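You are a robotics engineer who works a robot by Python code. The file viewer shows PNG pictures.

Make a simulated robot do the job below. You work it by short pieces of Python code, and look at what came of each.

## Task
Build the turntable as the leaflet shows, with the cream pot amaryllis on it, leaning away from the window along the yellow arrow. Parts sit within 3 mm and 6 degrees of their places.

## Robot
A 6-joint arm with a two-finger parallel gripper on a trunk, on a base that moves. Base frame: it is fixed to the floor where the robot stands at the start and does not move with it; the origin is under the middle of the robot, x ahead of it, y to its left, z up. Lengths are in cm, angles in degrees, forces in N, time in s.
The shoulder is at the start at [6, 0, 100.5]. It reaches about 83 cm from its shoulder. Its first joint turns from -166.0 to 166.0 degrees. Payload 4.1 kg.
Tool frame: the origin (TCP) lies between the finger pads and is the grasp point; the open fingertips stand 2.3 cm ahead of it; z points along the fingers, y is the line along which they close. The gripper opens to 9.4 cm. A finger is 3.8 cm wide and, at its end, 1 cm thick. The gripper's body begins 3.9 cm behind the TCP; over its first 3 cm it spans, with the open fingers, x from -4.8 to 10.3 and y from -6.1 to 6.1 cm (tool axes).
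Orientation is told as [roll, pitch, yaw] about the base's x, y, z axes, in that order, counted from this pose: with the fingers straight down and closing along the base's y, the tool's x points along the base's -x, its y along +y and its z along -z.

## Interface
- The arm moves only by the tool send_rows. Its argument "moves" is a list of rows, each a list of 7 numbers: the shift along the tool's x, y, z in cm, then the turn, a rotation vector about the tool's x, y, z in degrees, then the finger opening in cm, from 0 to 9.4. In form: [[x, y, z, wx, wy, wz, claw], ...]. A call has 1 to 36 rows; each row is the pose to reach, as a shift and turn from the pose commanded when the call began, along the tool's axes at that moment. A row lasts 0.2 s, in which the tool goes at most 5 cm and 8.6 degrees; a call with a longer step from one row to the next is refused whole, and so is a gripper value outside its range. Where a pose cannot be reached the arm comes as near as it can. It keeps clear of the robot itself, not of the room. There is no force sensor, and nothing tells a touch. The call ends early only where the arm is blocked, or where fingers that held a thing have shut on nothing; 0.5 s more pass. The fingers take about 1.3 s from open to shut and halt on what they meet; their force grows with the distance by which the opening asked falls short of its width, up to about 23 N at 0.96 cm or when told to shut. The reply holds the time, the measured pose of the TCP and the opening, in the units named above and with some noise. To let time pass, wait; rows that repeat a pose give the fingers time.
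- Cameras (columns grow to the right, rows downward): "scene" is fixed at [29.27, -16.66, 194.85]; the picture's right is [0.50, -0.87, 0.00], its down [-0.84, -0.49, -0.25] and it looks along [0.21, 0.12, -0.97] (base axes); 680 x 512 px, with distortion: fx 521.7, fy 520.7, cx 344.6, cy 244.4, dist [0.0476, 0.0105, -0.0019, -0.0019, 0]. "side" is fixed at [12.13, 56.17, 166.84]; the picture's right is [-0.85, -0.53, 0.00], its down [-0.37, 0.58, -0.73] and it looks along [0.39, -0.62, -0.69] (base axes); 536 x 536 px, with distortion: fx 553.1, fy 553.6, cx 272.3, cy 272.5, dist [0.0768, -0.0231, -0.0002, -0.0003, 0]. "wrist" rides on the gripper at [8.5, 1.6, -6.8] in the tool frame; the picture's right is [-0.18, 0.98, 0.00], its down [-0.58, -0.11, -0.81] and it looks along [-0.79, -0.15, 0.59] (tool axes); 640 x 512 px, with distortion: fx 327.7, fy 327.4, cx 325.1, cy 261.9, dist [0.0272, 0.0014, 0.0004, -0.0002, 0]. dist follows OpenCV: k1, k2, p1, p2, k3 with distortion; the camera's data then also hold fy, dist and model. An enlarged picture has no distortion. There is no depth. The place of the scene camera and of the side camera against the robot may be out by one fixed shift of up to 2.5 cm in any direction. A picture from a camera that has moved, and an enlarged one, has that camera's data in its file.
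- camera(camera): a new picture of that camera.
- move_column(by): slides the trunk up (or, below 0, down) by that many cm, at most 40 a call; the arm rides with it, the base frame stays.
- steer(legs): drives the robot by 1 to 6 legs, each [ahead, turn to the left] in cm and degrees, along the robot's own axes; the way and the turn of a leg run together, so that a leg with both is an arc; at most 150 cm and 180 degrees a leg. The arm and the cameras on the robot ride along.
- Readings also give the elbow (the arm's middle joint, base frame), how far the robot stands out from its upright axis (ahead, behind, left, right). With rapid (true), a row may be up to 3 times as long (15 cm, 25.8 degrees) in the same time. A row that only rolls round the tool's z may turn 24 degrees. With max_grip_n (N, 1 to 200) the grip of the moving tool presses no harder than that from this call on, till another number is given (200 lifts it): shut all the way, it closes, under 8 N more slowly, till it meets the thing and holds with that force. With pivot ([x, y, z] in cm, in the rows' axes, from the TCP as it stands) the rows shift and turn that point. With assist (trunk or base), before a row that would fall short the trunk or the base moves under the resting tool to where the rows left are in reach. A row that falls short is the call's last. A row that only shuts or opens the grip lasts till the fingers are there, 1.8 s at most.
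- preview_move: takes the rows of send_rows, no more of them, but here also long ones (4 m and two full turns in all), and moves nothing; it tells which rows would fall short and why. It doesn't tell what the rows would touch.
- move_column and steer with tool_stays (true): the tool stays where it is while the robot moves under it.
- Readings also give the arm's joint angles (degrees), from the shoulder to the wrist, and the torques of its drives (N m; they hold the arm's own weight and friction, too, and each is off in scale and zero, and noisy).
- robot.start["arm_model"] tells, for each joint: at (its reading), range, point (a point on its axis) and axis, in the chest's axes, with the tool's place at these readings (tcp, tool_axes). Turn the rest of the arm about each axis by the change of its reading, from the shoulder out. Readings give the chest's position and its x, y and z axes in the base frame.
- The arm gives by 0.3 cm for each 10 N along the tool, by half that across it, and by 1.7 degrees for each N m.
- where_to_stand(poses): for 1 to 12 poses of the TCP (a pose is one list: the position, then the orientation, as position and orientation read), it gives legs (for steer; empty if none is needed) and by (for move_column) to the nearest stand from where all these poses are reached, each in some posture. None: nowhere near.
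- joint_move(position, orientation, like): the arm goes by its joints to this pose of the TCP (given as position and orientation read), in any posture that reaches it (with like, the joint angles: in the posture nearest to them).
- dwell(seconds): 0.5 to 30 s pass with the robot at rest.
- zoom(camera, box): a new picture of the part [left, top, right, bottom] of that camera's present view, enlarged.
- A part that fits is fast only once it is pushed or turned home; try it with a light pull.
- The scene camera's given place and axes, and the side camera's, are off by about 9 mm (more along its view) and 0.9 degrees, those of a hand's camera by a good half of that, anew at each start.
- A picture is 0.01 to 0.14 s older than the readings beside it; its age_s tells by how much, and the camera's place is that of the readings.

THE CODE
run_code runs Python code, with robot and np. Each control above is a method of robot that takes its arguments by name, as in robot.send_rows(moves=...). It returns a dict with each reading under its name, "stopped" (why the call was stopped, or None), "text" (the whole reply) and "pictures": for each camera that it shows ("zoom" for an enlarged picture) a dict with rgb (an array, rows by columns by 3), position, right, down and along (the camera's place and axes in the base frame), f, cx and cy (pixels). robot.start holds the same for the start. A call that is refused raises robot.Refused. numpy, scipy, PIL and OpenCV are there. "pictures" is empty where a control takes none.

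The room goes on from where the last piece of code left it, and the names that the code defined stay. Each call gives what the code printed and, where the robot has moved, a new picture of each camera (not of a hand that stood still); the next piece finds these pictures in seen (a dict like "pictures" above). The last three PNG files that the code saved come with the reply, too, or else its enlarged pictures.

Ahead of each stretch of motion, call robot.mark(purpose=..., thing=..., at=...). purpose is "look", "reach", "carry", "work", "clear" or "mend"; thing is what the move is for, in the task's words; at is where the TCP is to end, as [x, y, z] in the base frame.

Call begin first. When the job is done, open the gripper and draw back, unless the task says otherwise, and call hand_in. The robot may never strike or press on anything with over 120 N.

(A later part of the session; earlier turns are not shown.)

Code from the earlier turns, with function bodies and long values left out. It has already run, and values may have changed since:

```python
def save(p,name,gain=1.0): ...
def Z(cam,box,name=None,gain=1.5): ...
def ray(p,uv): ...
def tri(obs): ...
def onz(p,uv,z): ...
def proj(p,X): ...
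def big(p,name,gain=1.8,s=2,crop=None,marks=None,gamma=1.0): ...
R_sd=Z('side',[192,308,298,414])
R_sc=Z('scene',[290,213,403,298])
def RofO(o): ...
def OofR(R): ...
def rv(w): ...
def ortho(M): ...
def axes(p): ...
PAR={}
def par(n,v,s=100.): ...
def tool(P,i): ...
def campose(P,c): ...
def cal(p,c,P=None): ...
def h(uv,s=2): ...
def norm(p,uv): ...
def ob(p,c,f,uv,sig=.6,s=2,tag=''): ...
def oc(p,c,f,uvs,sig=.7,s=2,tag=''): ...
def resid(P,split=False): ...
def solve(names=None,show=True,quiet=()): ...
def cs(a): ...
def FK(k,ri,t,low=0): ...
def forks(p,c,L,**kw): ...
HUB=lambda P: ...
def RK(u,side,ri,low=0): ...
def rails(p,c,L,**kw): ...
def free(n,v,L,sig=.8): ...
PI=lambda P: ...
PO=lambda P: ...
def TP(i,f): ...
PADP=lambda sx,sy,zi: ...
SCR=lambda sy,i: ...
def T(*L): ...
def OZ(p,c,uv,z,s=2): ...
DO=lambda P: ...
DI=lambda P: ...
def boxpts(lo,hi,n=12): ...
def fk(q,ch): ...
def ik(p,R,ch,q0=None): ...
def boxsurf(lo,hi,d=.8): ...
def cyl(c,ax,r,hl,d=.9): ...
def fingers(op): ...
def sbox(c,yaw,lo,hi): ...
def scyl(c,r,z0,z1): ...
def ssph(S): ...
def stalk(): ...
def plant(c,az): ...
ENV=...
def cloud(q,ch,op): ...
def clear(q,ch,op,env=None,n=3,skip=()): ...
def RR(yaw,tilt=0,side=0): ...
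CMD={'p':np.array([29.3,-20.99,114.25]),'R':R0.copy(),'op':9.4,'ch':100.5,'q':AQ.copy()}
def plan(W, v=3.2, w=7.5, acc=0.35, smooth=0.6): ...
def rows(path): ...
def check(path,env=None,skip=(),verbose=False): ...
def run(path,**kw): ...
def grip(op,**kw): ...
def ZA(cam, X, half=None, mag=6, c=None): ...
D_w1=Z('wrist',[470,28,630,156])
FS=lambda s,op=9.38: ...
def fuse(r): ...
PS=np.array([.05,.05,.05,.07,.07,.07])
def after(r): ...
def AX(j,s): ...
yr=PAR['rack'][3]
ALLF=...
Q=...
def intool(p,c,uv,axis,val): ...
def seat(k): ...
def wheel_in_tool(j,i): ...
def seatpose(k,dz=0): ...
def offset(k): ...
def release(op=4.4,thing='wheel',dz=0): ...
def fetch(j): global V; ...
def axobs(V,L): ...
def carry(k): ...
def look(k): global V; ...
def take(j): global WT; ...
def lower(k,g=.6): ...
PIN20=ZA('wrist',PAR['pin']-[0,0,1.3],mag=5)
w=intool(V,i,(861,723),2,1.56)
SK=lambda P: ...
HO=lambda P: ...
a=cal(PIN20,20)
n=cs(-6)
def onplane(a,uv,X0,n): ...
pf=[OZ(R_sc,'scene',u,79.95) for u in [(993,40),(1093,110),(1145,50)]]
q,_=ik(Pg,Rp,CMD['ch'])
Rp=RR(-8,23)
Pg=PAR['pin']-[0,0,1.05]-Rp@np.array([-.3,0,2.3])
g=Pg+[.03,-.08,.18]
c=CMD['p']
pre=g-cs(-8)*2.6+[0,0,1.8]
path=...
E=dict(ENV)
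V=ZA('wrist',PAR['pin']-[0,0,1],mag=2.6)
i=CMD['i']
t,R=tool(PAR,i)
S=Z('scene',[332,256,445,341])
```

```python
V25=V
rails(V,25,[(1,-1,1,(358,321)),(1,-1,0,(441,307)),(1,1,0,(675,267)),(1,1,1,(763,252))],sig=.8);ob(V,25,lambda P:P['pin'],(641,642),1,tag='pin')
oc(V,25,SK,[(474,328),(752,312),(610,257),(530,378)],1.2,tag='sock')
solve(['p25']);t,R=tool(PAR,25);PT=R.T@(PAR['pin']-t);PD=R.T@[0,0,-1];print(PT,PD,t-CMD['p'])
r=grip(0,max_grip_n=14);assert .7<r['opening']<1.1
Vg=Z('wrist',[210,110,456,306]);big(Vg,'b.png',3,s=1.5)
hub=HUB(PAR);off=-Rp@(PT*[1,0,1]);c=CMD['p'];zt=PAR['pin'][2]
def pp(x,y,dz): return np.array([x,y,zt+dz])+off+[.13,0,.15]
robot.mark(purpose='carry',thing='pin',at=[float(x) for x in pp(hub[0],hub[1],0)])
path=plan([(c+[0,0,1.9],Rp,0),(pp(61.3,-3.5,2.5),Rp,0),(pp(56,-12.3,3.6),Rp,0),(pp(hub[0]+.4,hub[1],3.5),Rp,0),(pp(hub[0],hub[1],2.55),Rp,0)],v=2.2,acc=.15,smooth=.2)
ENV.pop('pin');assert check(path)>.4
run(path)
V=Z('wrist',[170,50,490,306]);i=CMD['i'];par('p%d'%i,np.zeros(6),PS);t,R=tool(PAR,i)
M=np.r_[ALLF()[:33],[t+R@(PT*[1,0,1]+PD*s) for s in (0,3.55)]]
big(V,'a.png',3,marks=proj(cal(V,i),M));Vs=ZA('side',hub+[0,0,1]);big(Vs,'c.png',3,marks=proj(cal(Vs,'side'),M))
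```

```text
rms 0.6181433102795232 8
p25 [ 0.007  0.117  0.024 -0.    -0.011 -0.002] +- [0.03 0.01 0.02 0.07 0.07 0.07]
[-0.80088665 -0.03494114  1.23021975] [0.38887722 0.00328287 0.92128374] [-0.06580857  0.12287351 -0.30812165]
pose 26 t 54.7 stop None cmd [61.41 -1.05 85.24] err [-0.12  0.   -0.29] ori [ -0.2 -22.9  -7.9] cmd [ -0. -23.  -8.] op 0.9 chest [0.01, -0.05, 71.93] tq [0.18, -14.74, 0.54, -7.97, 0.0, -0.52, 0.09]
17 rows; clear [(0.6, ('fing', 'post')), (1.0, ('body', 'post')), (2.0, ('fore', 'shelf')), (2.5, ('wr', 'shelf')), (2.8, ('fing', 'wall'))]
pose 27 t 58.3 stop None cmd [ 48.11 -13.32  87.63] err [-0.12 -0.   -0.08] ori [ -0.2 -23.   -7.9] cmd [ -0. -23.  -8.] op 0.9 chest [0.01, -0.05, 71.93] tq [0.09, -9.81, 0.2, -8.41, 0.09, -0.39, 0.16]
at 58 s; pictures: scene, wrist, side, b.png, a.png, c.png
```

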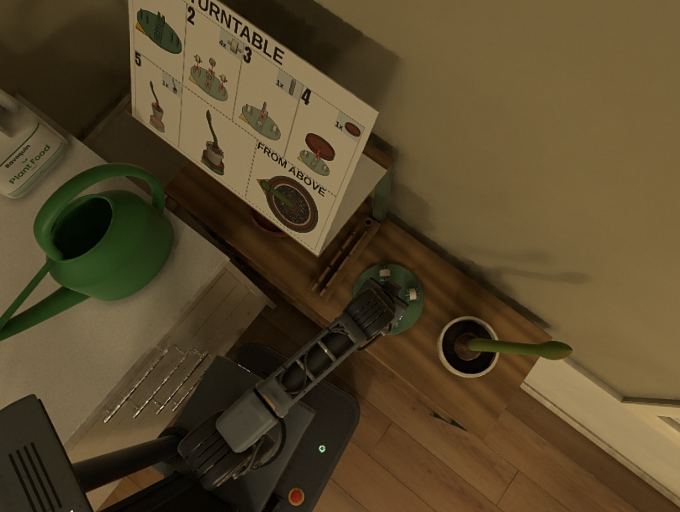

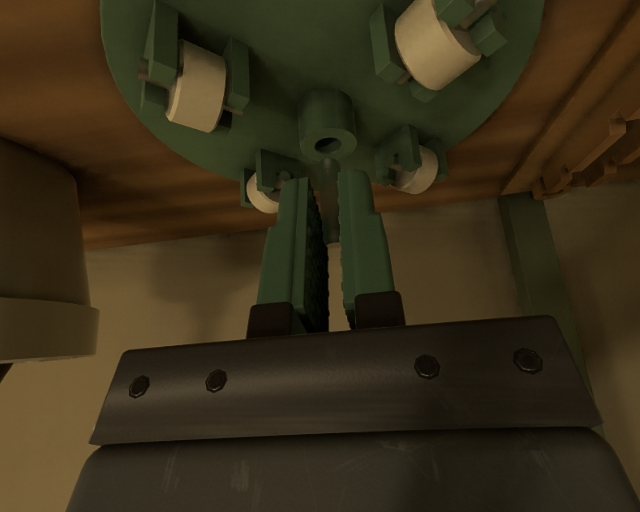

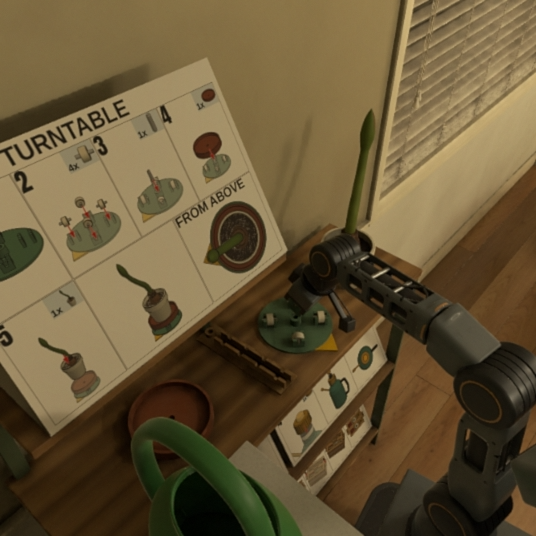

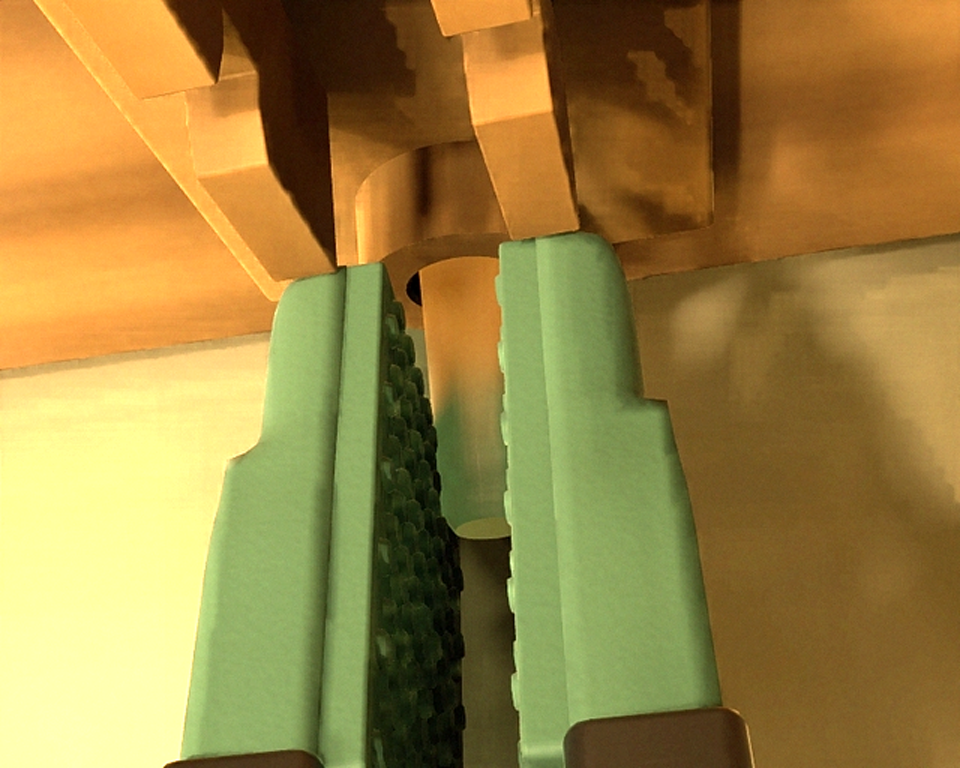

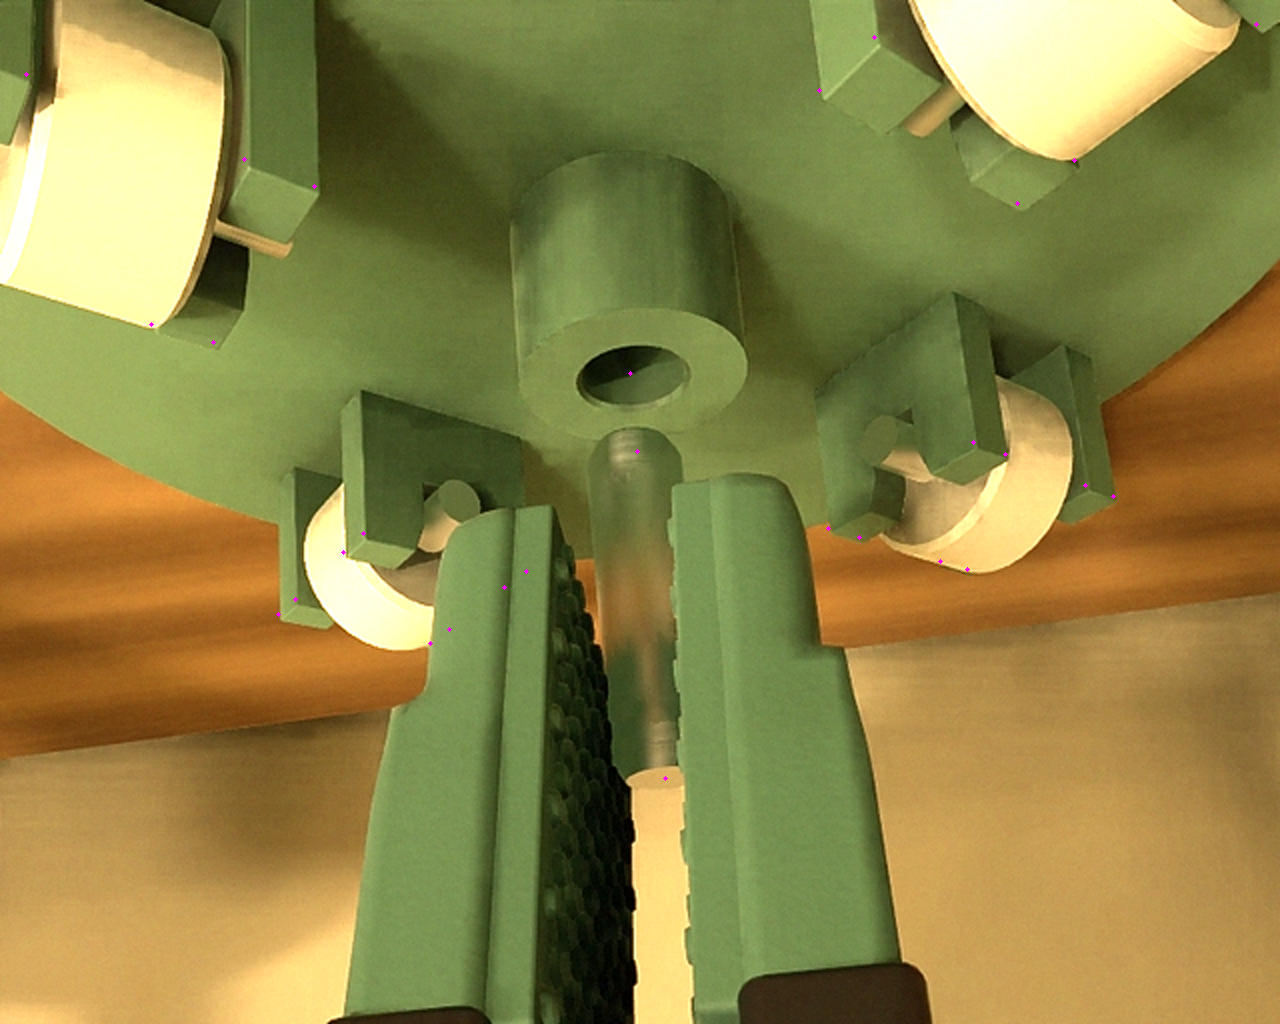

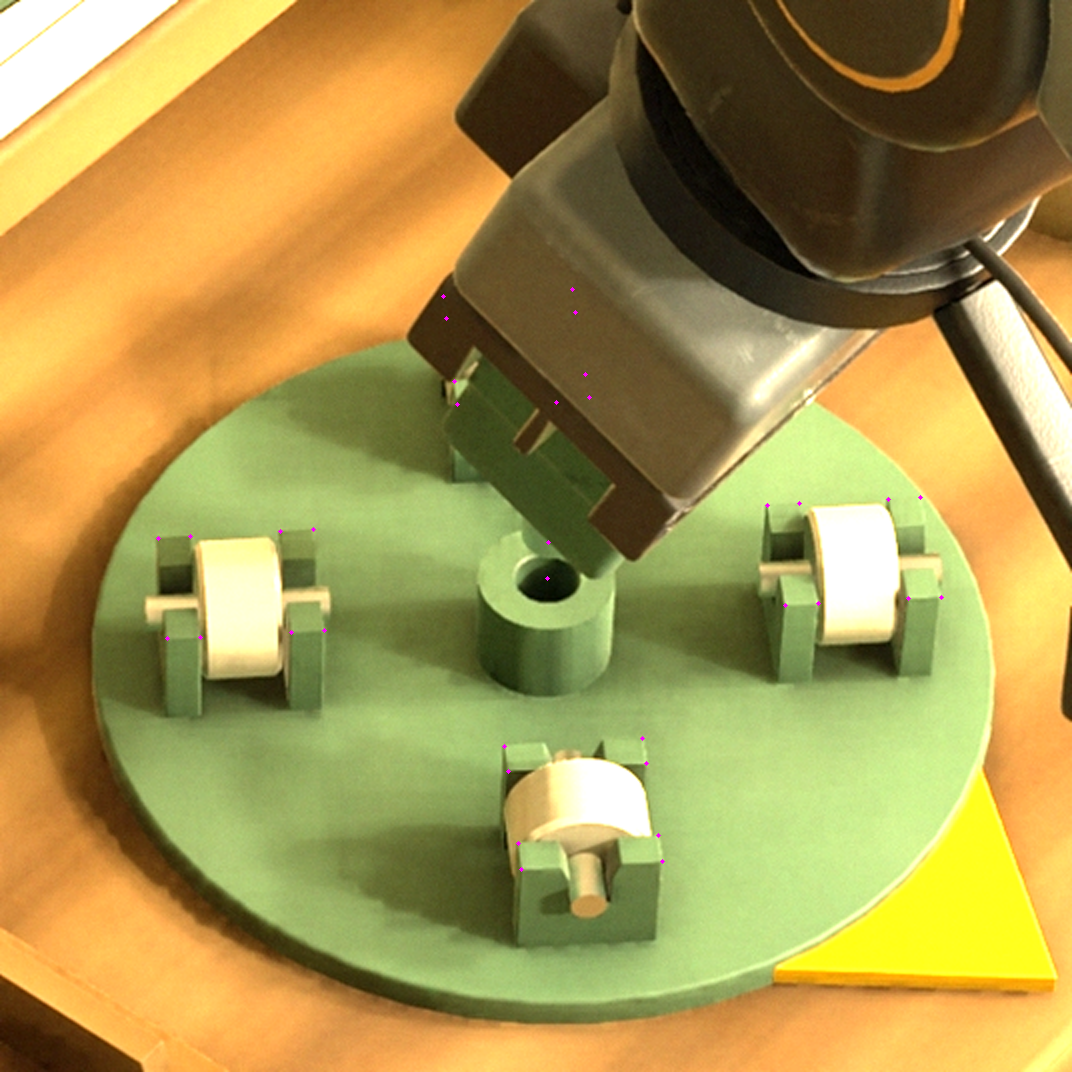

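```python
forks(V,i,[(2,0,-1,(318,192)),(2,1,-1,(247,164)),(2,0,1,(217,347)),(2,2,-1,(29,79)),(1,0,1,(824,96)),(1,1,1,(878,42)),(1,0,-1,(1021,208)),(3,0,-1,(366,537)),(3,1,-1,(346,556)),(3,3,-1,(280,619)),(0,0,1,(977,446)),(0,1,1,(1008,458)),(0,3,1,(1115,500)),(3,0,-1,1,(361,390)),(0,0,1,1,(954,292))],sig=.9)
ob(V,i,HUB,(633,377),1)
solve(['p%d'%i]);PT[1]=0
def pinoff():
    t,R=tool(PAR,CMD['i']);b=t+R@(PT+PD*3.55);print('pin bottom',b.round(2),'to hub',(hub-b).round(2),'top',(t+R@PT).round(2));return hub-b
d=pinoff()
c=CMD['p'].copy();e=np.r_[d[:2]*.8,0];z=d[2]-1.65
run([(c+e*a+[0,0,z*b],Rp,0) for a,b in [(.7,.03),(1,.11),(1,.22),(1,.34),(1,.47),(1,.62),(1,.77),(1,.89),(1,.97),(1,1)]])
V=Z('wrist',[170,80,490,336]);i=CMD['i'];par('p%d'%i,np.zeros(6),PS);t,R=tool(PAR,i);d=pinoff()
M=np.r_[ALLF()[:33],[t+R@(PT+PD*s) for s in (0,3.55)]]
big(V,'a.png',3,marks=proj(cal(V,i),M))
```

```text
rms 0.608156170921079 7
p27 [-0.002 -0.027 -0.057 -0.006  0.044 -0.024] +- [0.01 0.01 0.01 0.06 0.06 0.05]
pin bottom [ 49.2  -13.52  83.13] to hub [-0.01  0.03 -0.85] top [ 49.19 -13.52  86.68]
pose 28 t 60.4 stop None cmd [ 48.1  -13.29  85.13] err [-0.13 -0.05 -0.07] ori [ -0.2 -22.8  -7.9] cmd [  0. -23.  -8.] op 0.9 chest [0.01, -0.05, 71.93] tq [0.7, -10.51, 0.58, -8.01, 0.18, -0.47, 0.05]
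pin bottom [ 49.17 -13.5   80.69] to hub [0.01 0.02 1.59] top [ 49.18 -13.51  84.24]
at 60 s; pictures: scene, wrist, side, a.png
```

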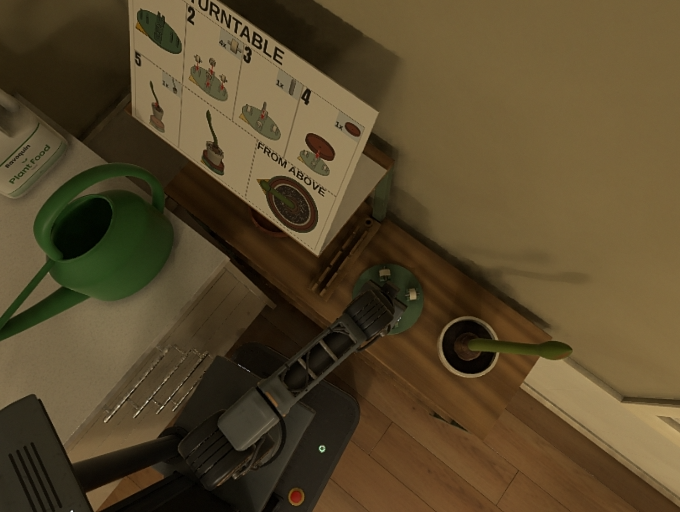

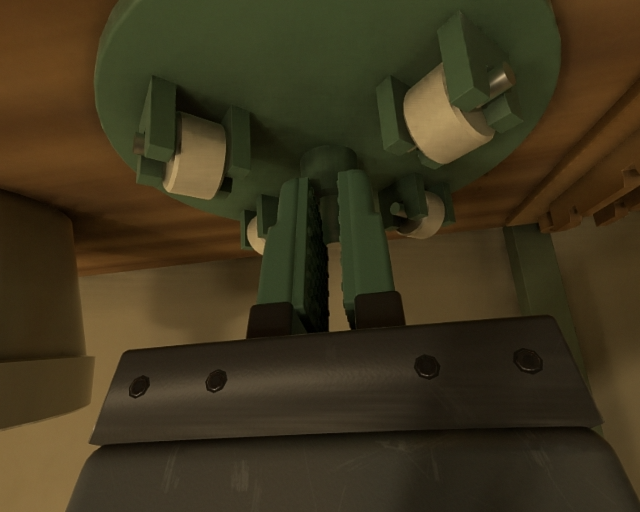

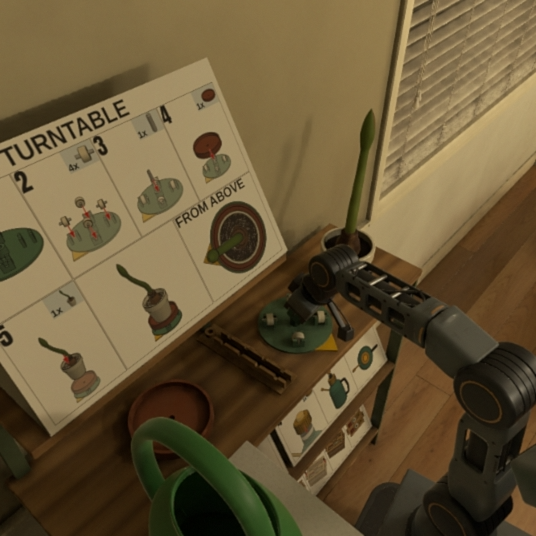

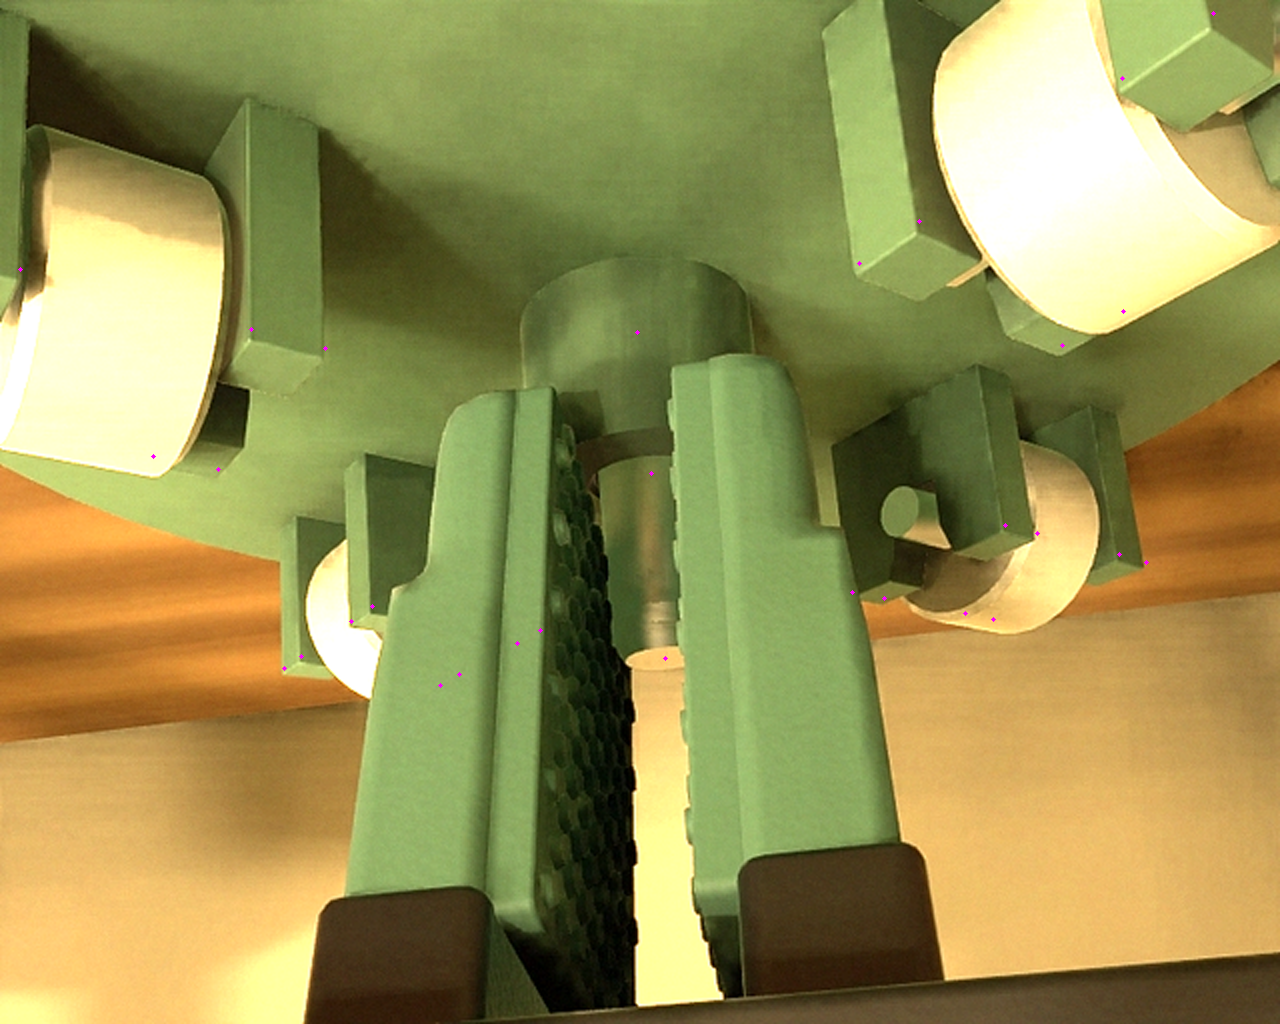

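```python
robot.mark(purpose='work',thing='pin',at=[float(x) for x in CMD['p']-[0,0,.3]])
c=CMD['p'].copy();run([(c-[0,0,.17],Rp,0),(c-[0,0,.3],Rp,0)])
V=Z('wrist',[170,80,490,336]);i=CMD['i'];par('p%d'%i,np.zeros(6),PS);t,R=tool(PAR,i);d=pinoff()
big(V,'a.png',3,marks=proj(cal(V,i),np.r_[ALLF()[:33],[t+R@(PT+PD*s) for s in (0,3.55)]]))
```

```text
pose 29 t 61.0 stop None cmd [ 48.1  -13.29  84.83] err [-0.19 -0.03  0.04] ori [ -0.2 -23.   -7.9] cmd [  0. -23.  -8.] op 0.9 chest [-0.01, -0.04, 71.94] tq [0.31, -8.39, 0.25, -6.36, 0.13, -0.17, 0.03]
pin bottom [ 49.13 -13.49  80.51] to hub [0.06 0.01 1.77] top [ 49.12 -13.49  84.06]
at 61 s; pictures: scene, wrist, side, a.png
```

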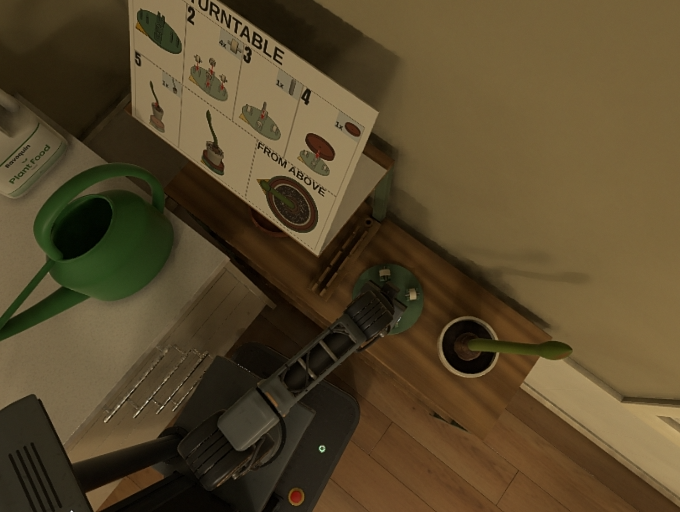

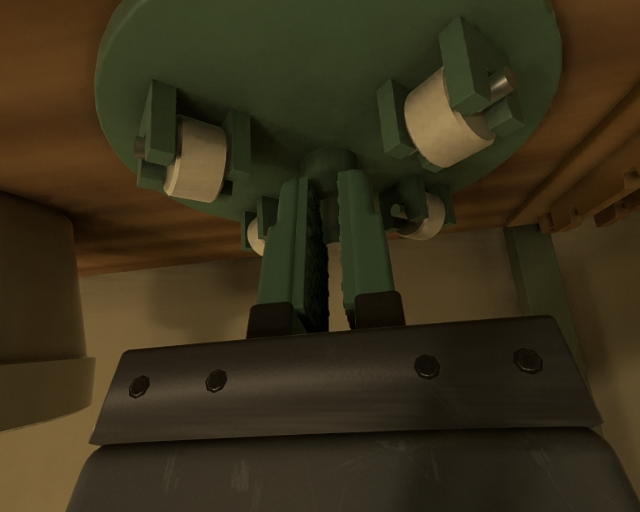

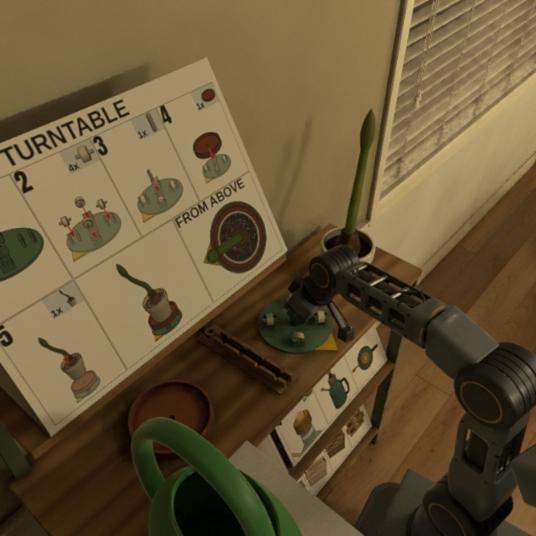

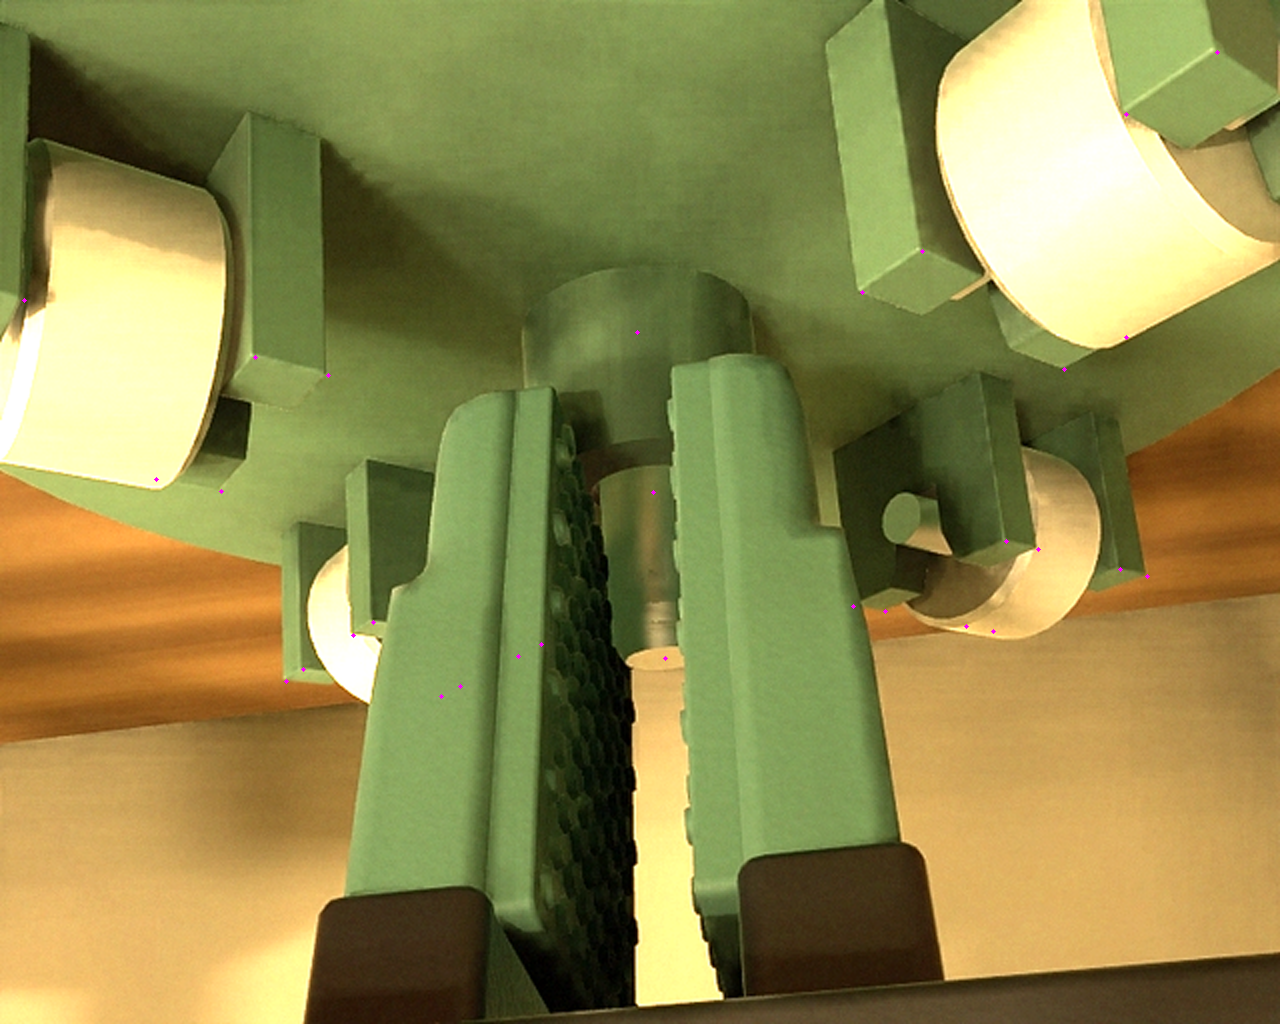

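```python
robot.mark(purpose='clear',thing='pin',at=[float(x) for x in CMD['p']+[0,0,3]])
run([(CMD['p']+[0,0,.2],Rp,2.8),(CMD['p']+[0,0,.2],Rp,2.8)])
Vp=Z('wrist',[250,130,410,258]);big(Vp,'c.png',3,s=1.2)
print(PAR['dish'],PAR['dishi'],PAR['dishf'],[np.linalg.norm(OZ(D_w1,1,u,PAR['dishf'][0])[:2]-PAR['dish'][:2]).round(2) for u in [(550,593),(625,563),(605,545),(570,611)]])
Rd=RR(-35);Dg=np.r_[PAR['dish'][:2],PAR['dishf'][0]+2.3+.12]+cs(-125)*7.12;g=Dg+[.1,-.05,.2]
robot.mark(purpose='reach',thing='dish',at=[float(x) for x in Dg])
c=CMD['p'];E=dict(ENV);E['pin']=scyl(hub,.5,80,84.1)
path=plan([(c+[0,0,2.2],Rp,2.8),(c+[0.3,2.5,2.9],RR(-11,20),2.8),(np.r_[50.3,-1,87.0],RR(-23,9),2.8),(g+[-.2,-1.3,2.9],Rd,2.8),(g+[0,0,1.7],Rd,2.8),(g,Rd,2.8)],v=3,acc=.17,smooth=.2)
assert check(path,E)>.6
run(path)
V=Z('wrist',[200,40,640,392]);i=CMD['i'];par('p%d'%i,np.zeros(6),PS)
def circ(c,r,n=36): return np.array([np.array(c[:3])+cs(a)*r for a in np.arange(n)*360/n])
DM=lambda:np.r_[circ(PAR['dish'],PAR['dish'][3]),circ(PAR['dish'],PAR['dishi'][0]),[np.r_[PAR['dish'][:2],PAR['dishf']]]]
big(V,'a.png',3,marks=proj(cal(V,i),DM()))
S=Z('scene',[332,256,445,341]);big(S,'b.png',2.8,marks=proj(cal(S,'scene'),np.r_[ALLF()[:32],[np.r_[hub[:2],84.07]]]))
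```

```text
pose 30 t 62.0 stop None cmd [ 48.1  -13.29  85.03] err [-0.15  0.05 -0.24] ori [ -0.2 -23.   -7.9] cmd [  0. -23.  -8.] op 2.78 chest [0.01, -0.05, 71.93] tq [0.41, -9.79, 0.44, -8.35, 0.12, -0.34, 0.1]
[56.22163839 18.64802743 82.27787288  7.50011211] [6.98599022] [81.11294601] [np.float64(0.57), np.float64(0.58), np.float64(0.58), np.float64(0.58)]
17 rows; clear [(0.9, ('fing', 'pin')), (1.5, ('fore', 'shelf')), (2.0, ('wr', 'shelf')), (3.5, ('fore', 'leaflet')), (3.9, ('cam', 'counter'))]
pose 31 t 65.8 stop None cmd [52.24 12.77 83.73] err [-0.17  0.01 -0.14] ori [ -0.2  -0.2 -34.8] cmd [  0.   0. -35.] op 2.78 chest [0.01, -0.05, 71.93] tq [0.43, -14.67, 0.66, -7.48, 0.07, -0.01, 0.05]
at 66 s; pictures: scene, wrist, side, c.png, a.png, b.png
```

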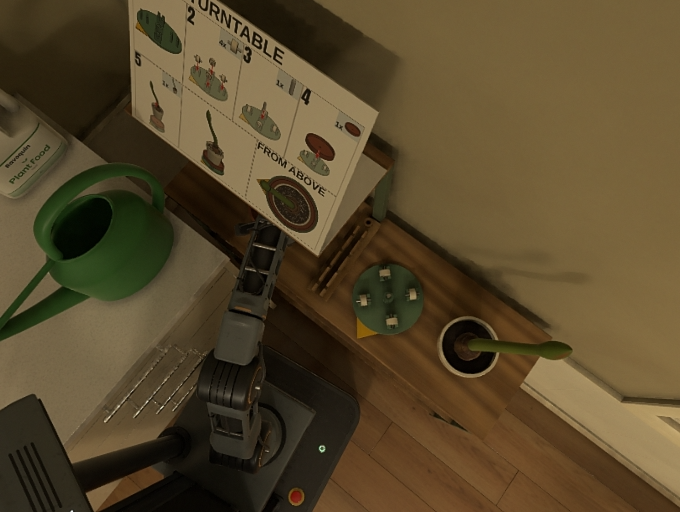

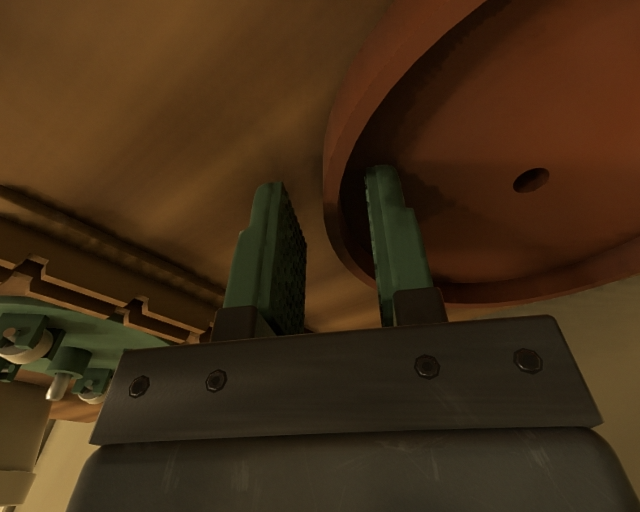

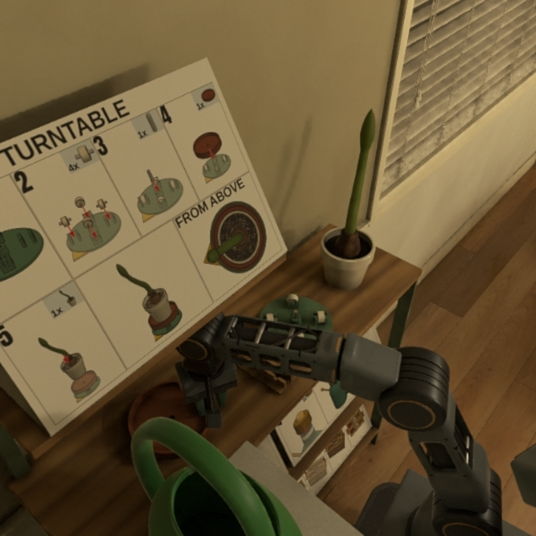

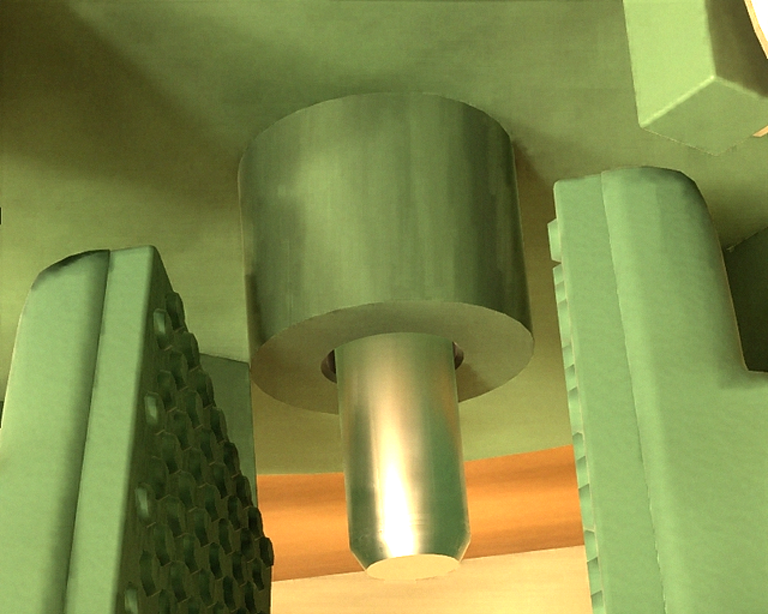

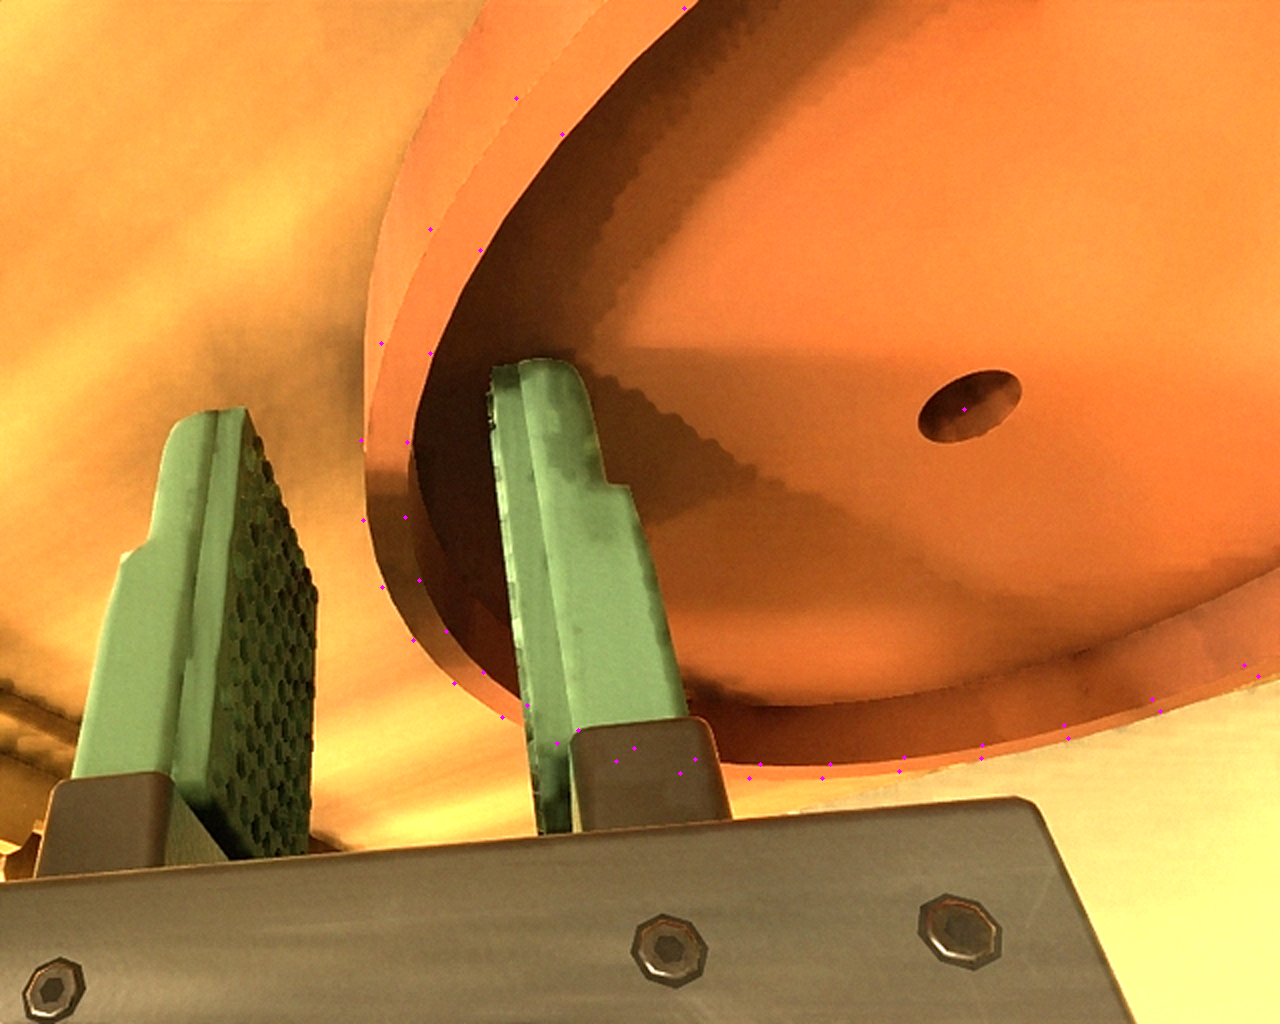

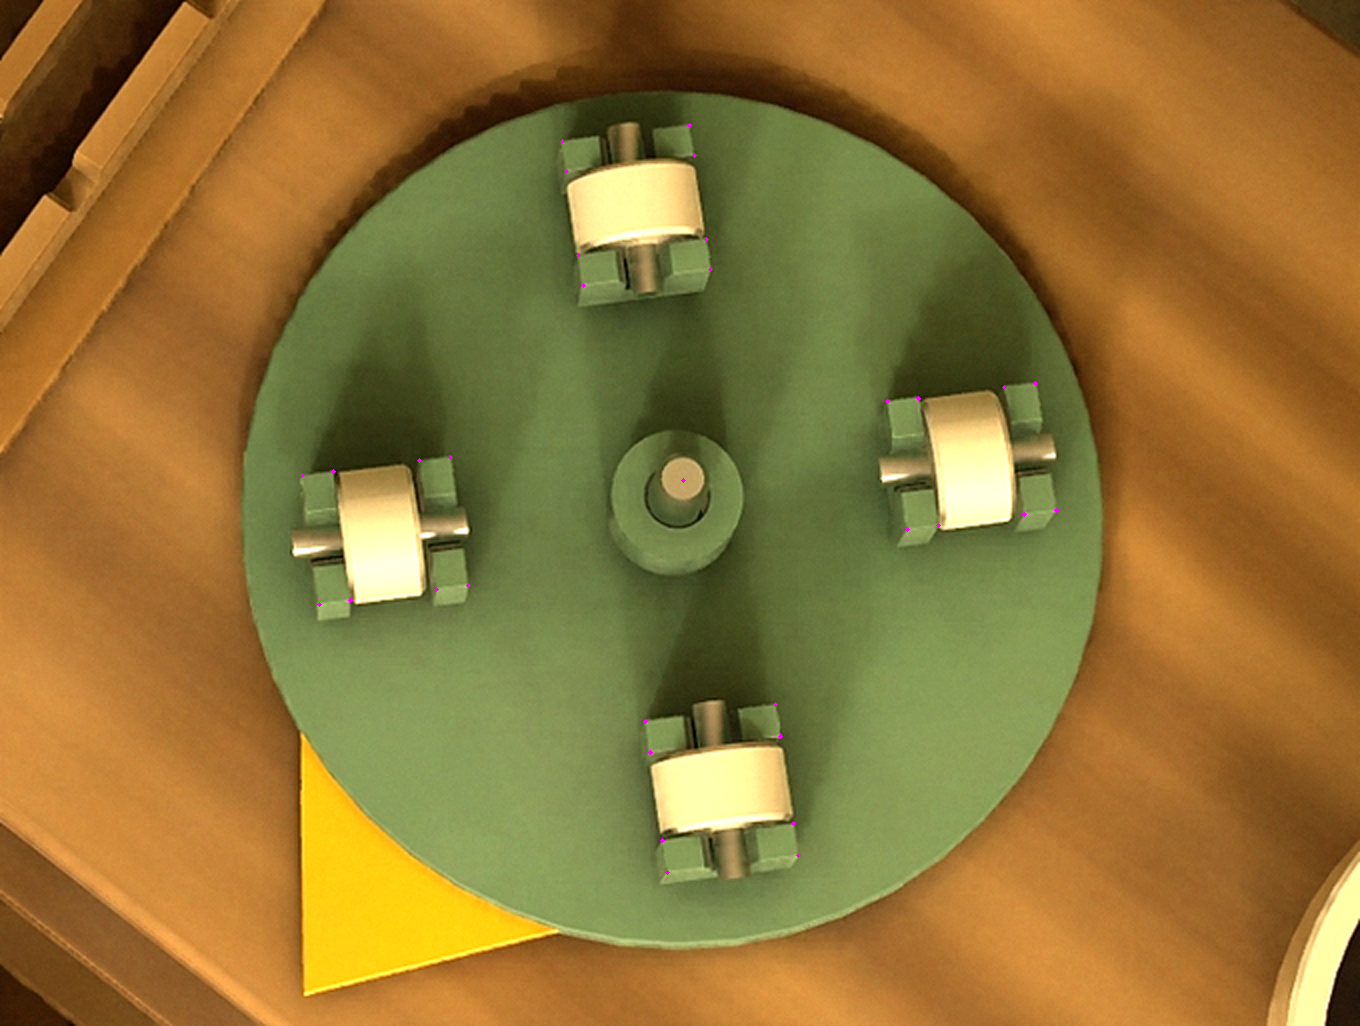

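```python
V31=V;S31=S
r=grip(0,max_grip_n=200)
Vg=Z('wrist',[200,40,640,392]);big(Vg,'b.png',3)
robot.mark(purpose='carry',thing='dish',at=[float(x) for x in np.r_[hub[:2],86.7]+cs(-125)*7.12])
c=CMD['p'];path=plan([(c+[0,0,1.2],Rd,0),(c+[-.7,-2.5,3.3],Rd,0)],v=1.5,acc=.2,smooth=.3);check(path);run(path)
V=Z('wrist',[200,0,640,352]);i=CMD['i'];par('p%d'%i,np.zeros(6),PS)
t0,R0_=tool(PAR,31);t,R=tool(PAR,i);M=t+(DM()-t0)@R0_@R.T
big(V,'a.png',3,marks=proj(cal(V,i),M));Vs=ZA('side',M[-1],mag=4.8);big(Vs,'c.png',3,marks=proj(cal(Vs,'side'),M))
```

```text
pose 32 t 66.8 stop None cmd [52.24 12.77 83.73] err [-0.15 -0.05 -0.14] ori [ -0.1  -0.2 -34.9] cmd [  0.   0. -35.] op 0.81 chest [0.01, -0.04, 71.93] tq [0.29, -14.31, 0.28, -6.91, 0.0, 0.07, 0.08]
8 rows; clear [(1.6, ('fore', 'shelf')), (2.0, ('wr', 'shelf')), (3.6, ('fore', 'leaflet')), (3.9, ('cam', 'counter')), (4.0, ('wr', 'leaflet'))]
pose 33 t 68.8 stop None cmd [51.54 10.27 87.03] err [-0.21 -0.03 -0.11] ori [  0.1   0.2 -34.9] cmd [  0.   0. -35.] op 0.81 chest [0.02, -0.05, 71.93] tq [0.53, -14.87, 0.01, -8.12, 0.14, -0.04, 0.04]
at 69 s; pictures: scene, wrist, side, b.png, a.png, c.png
```

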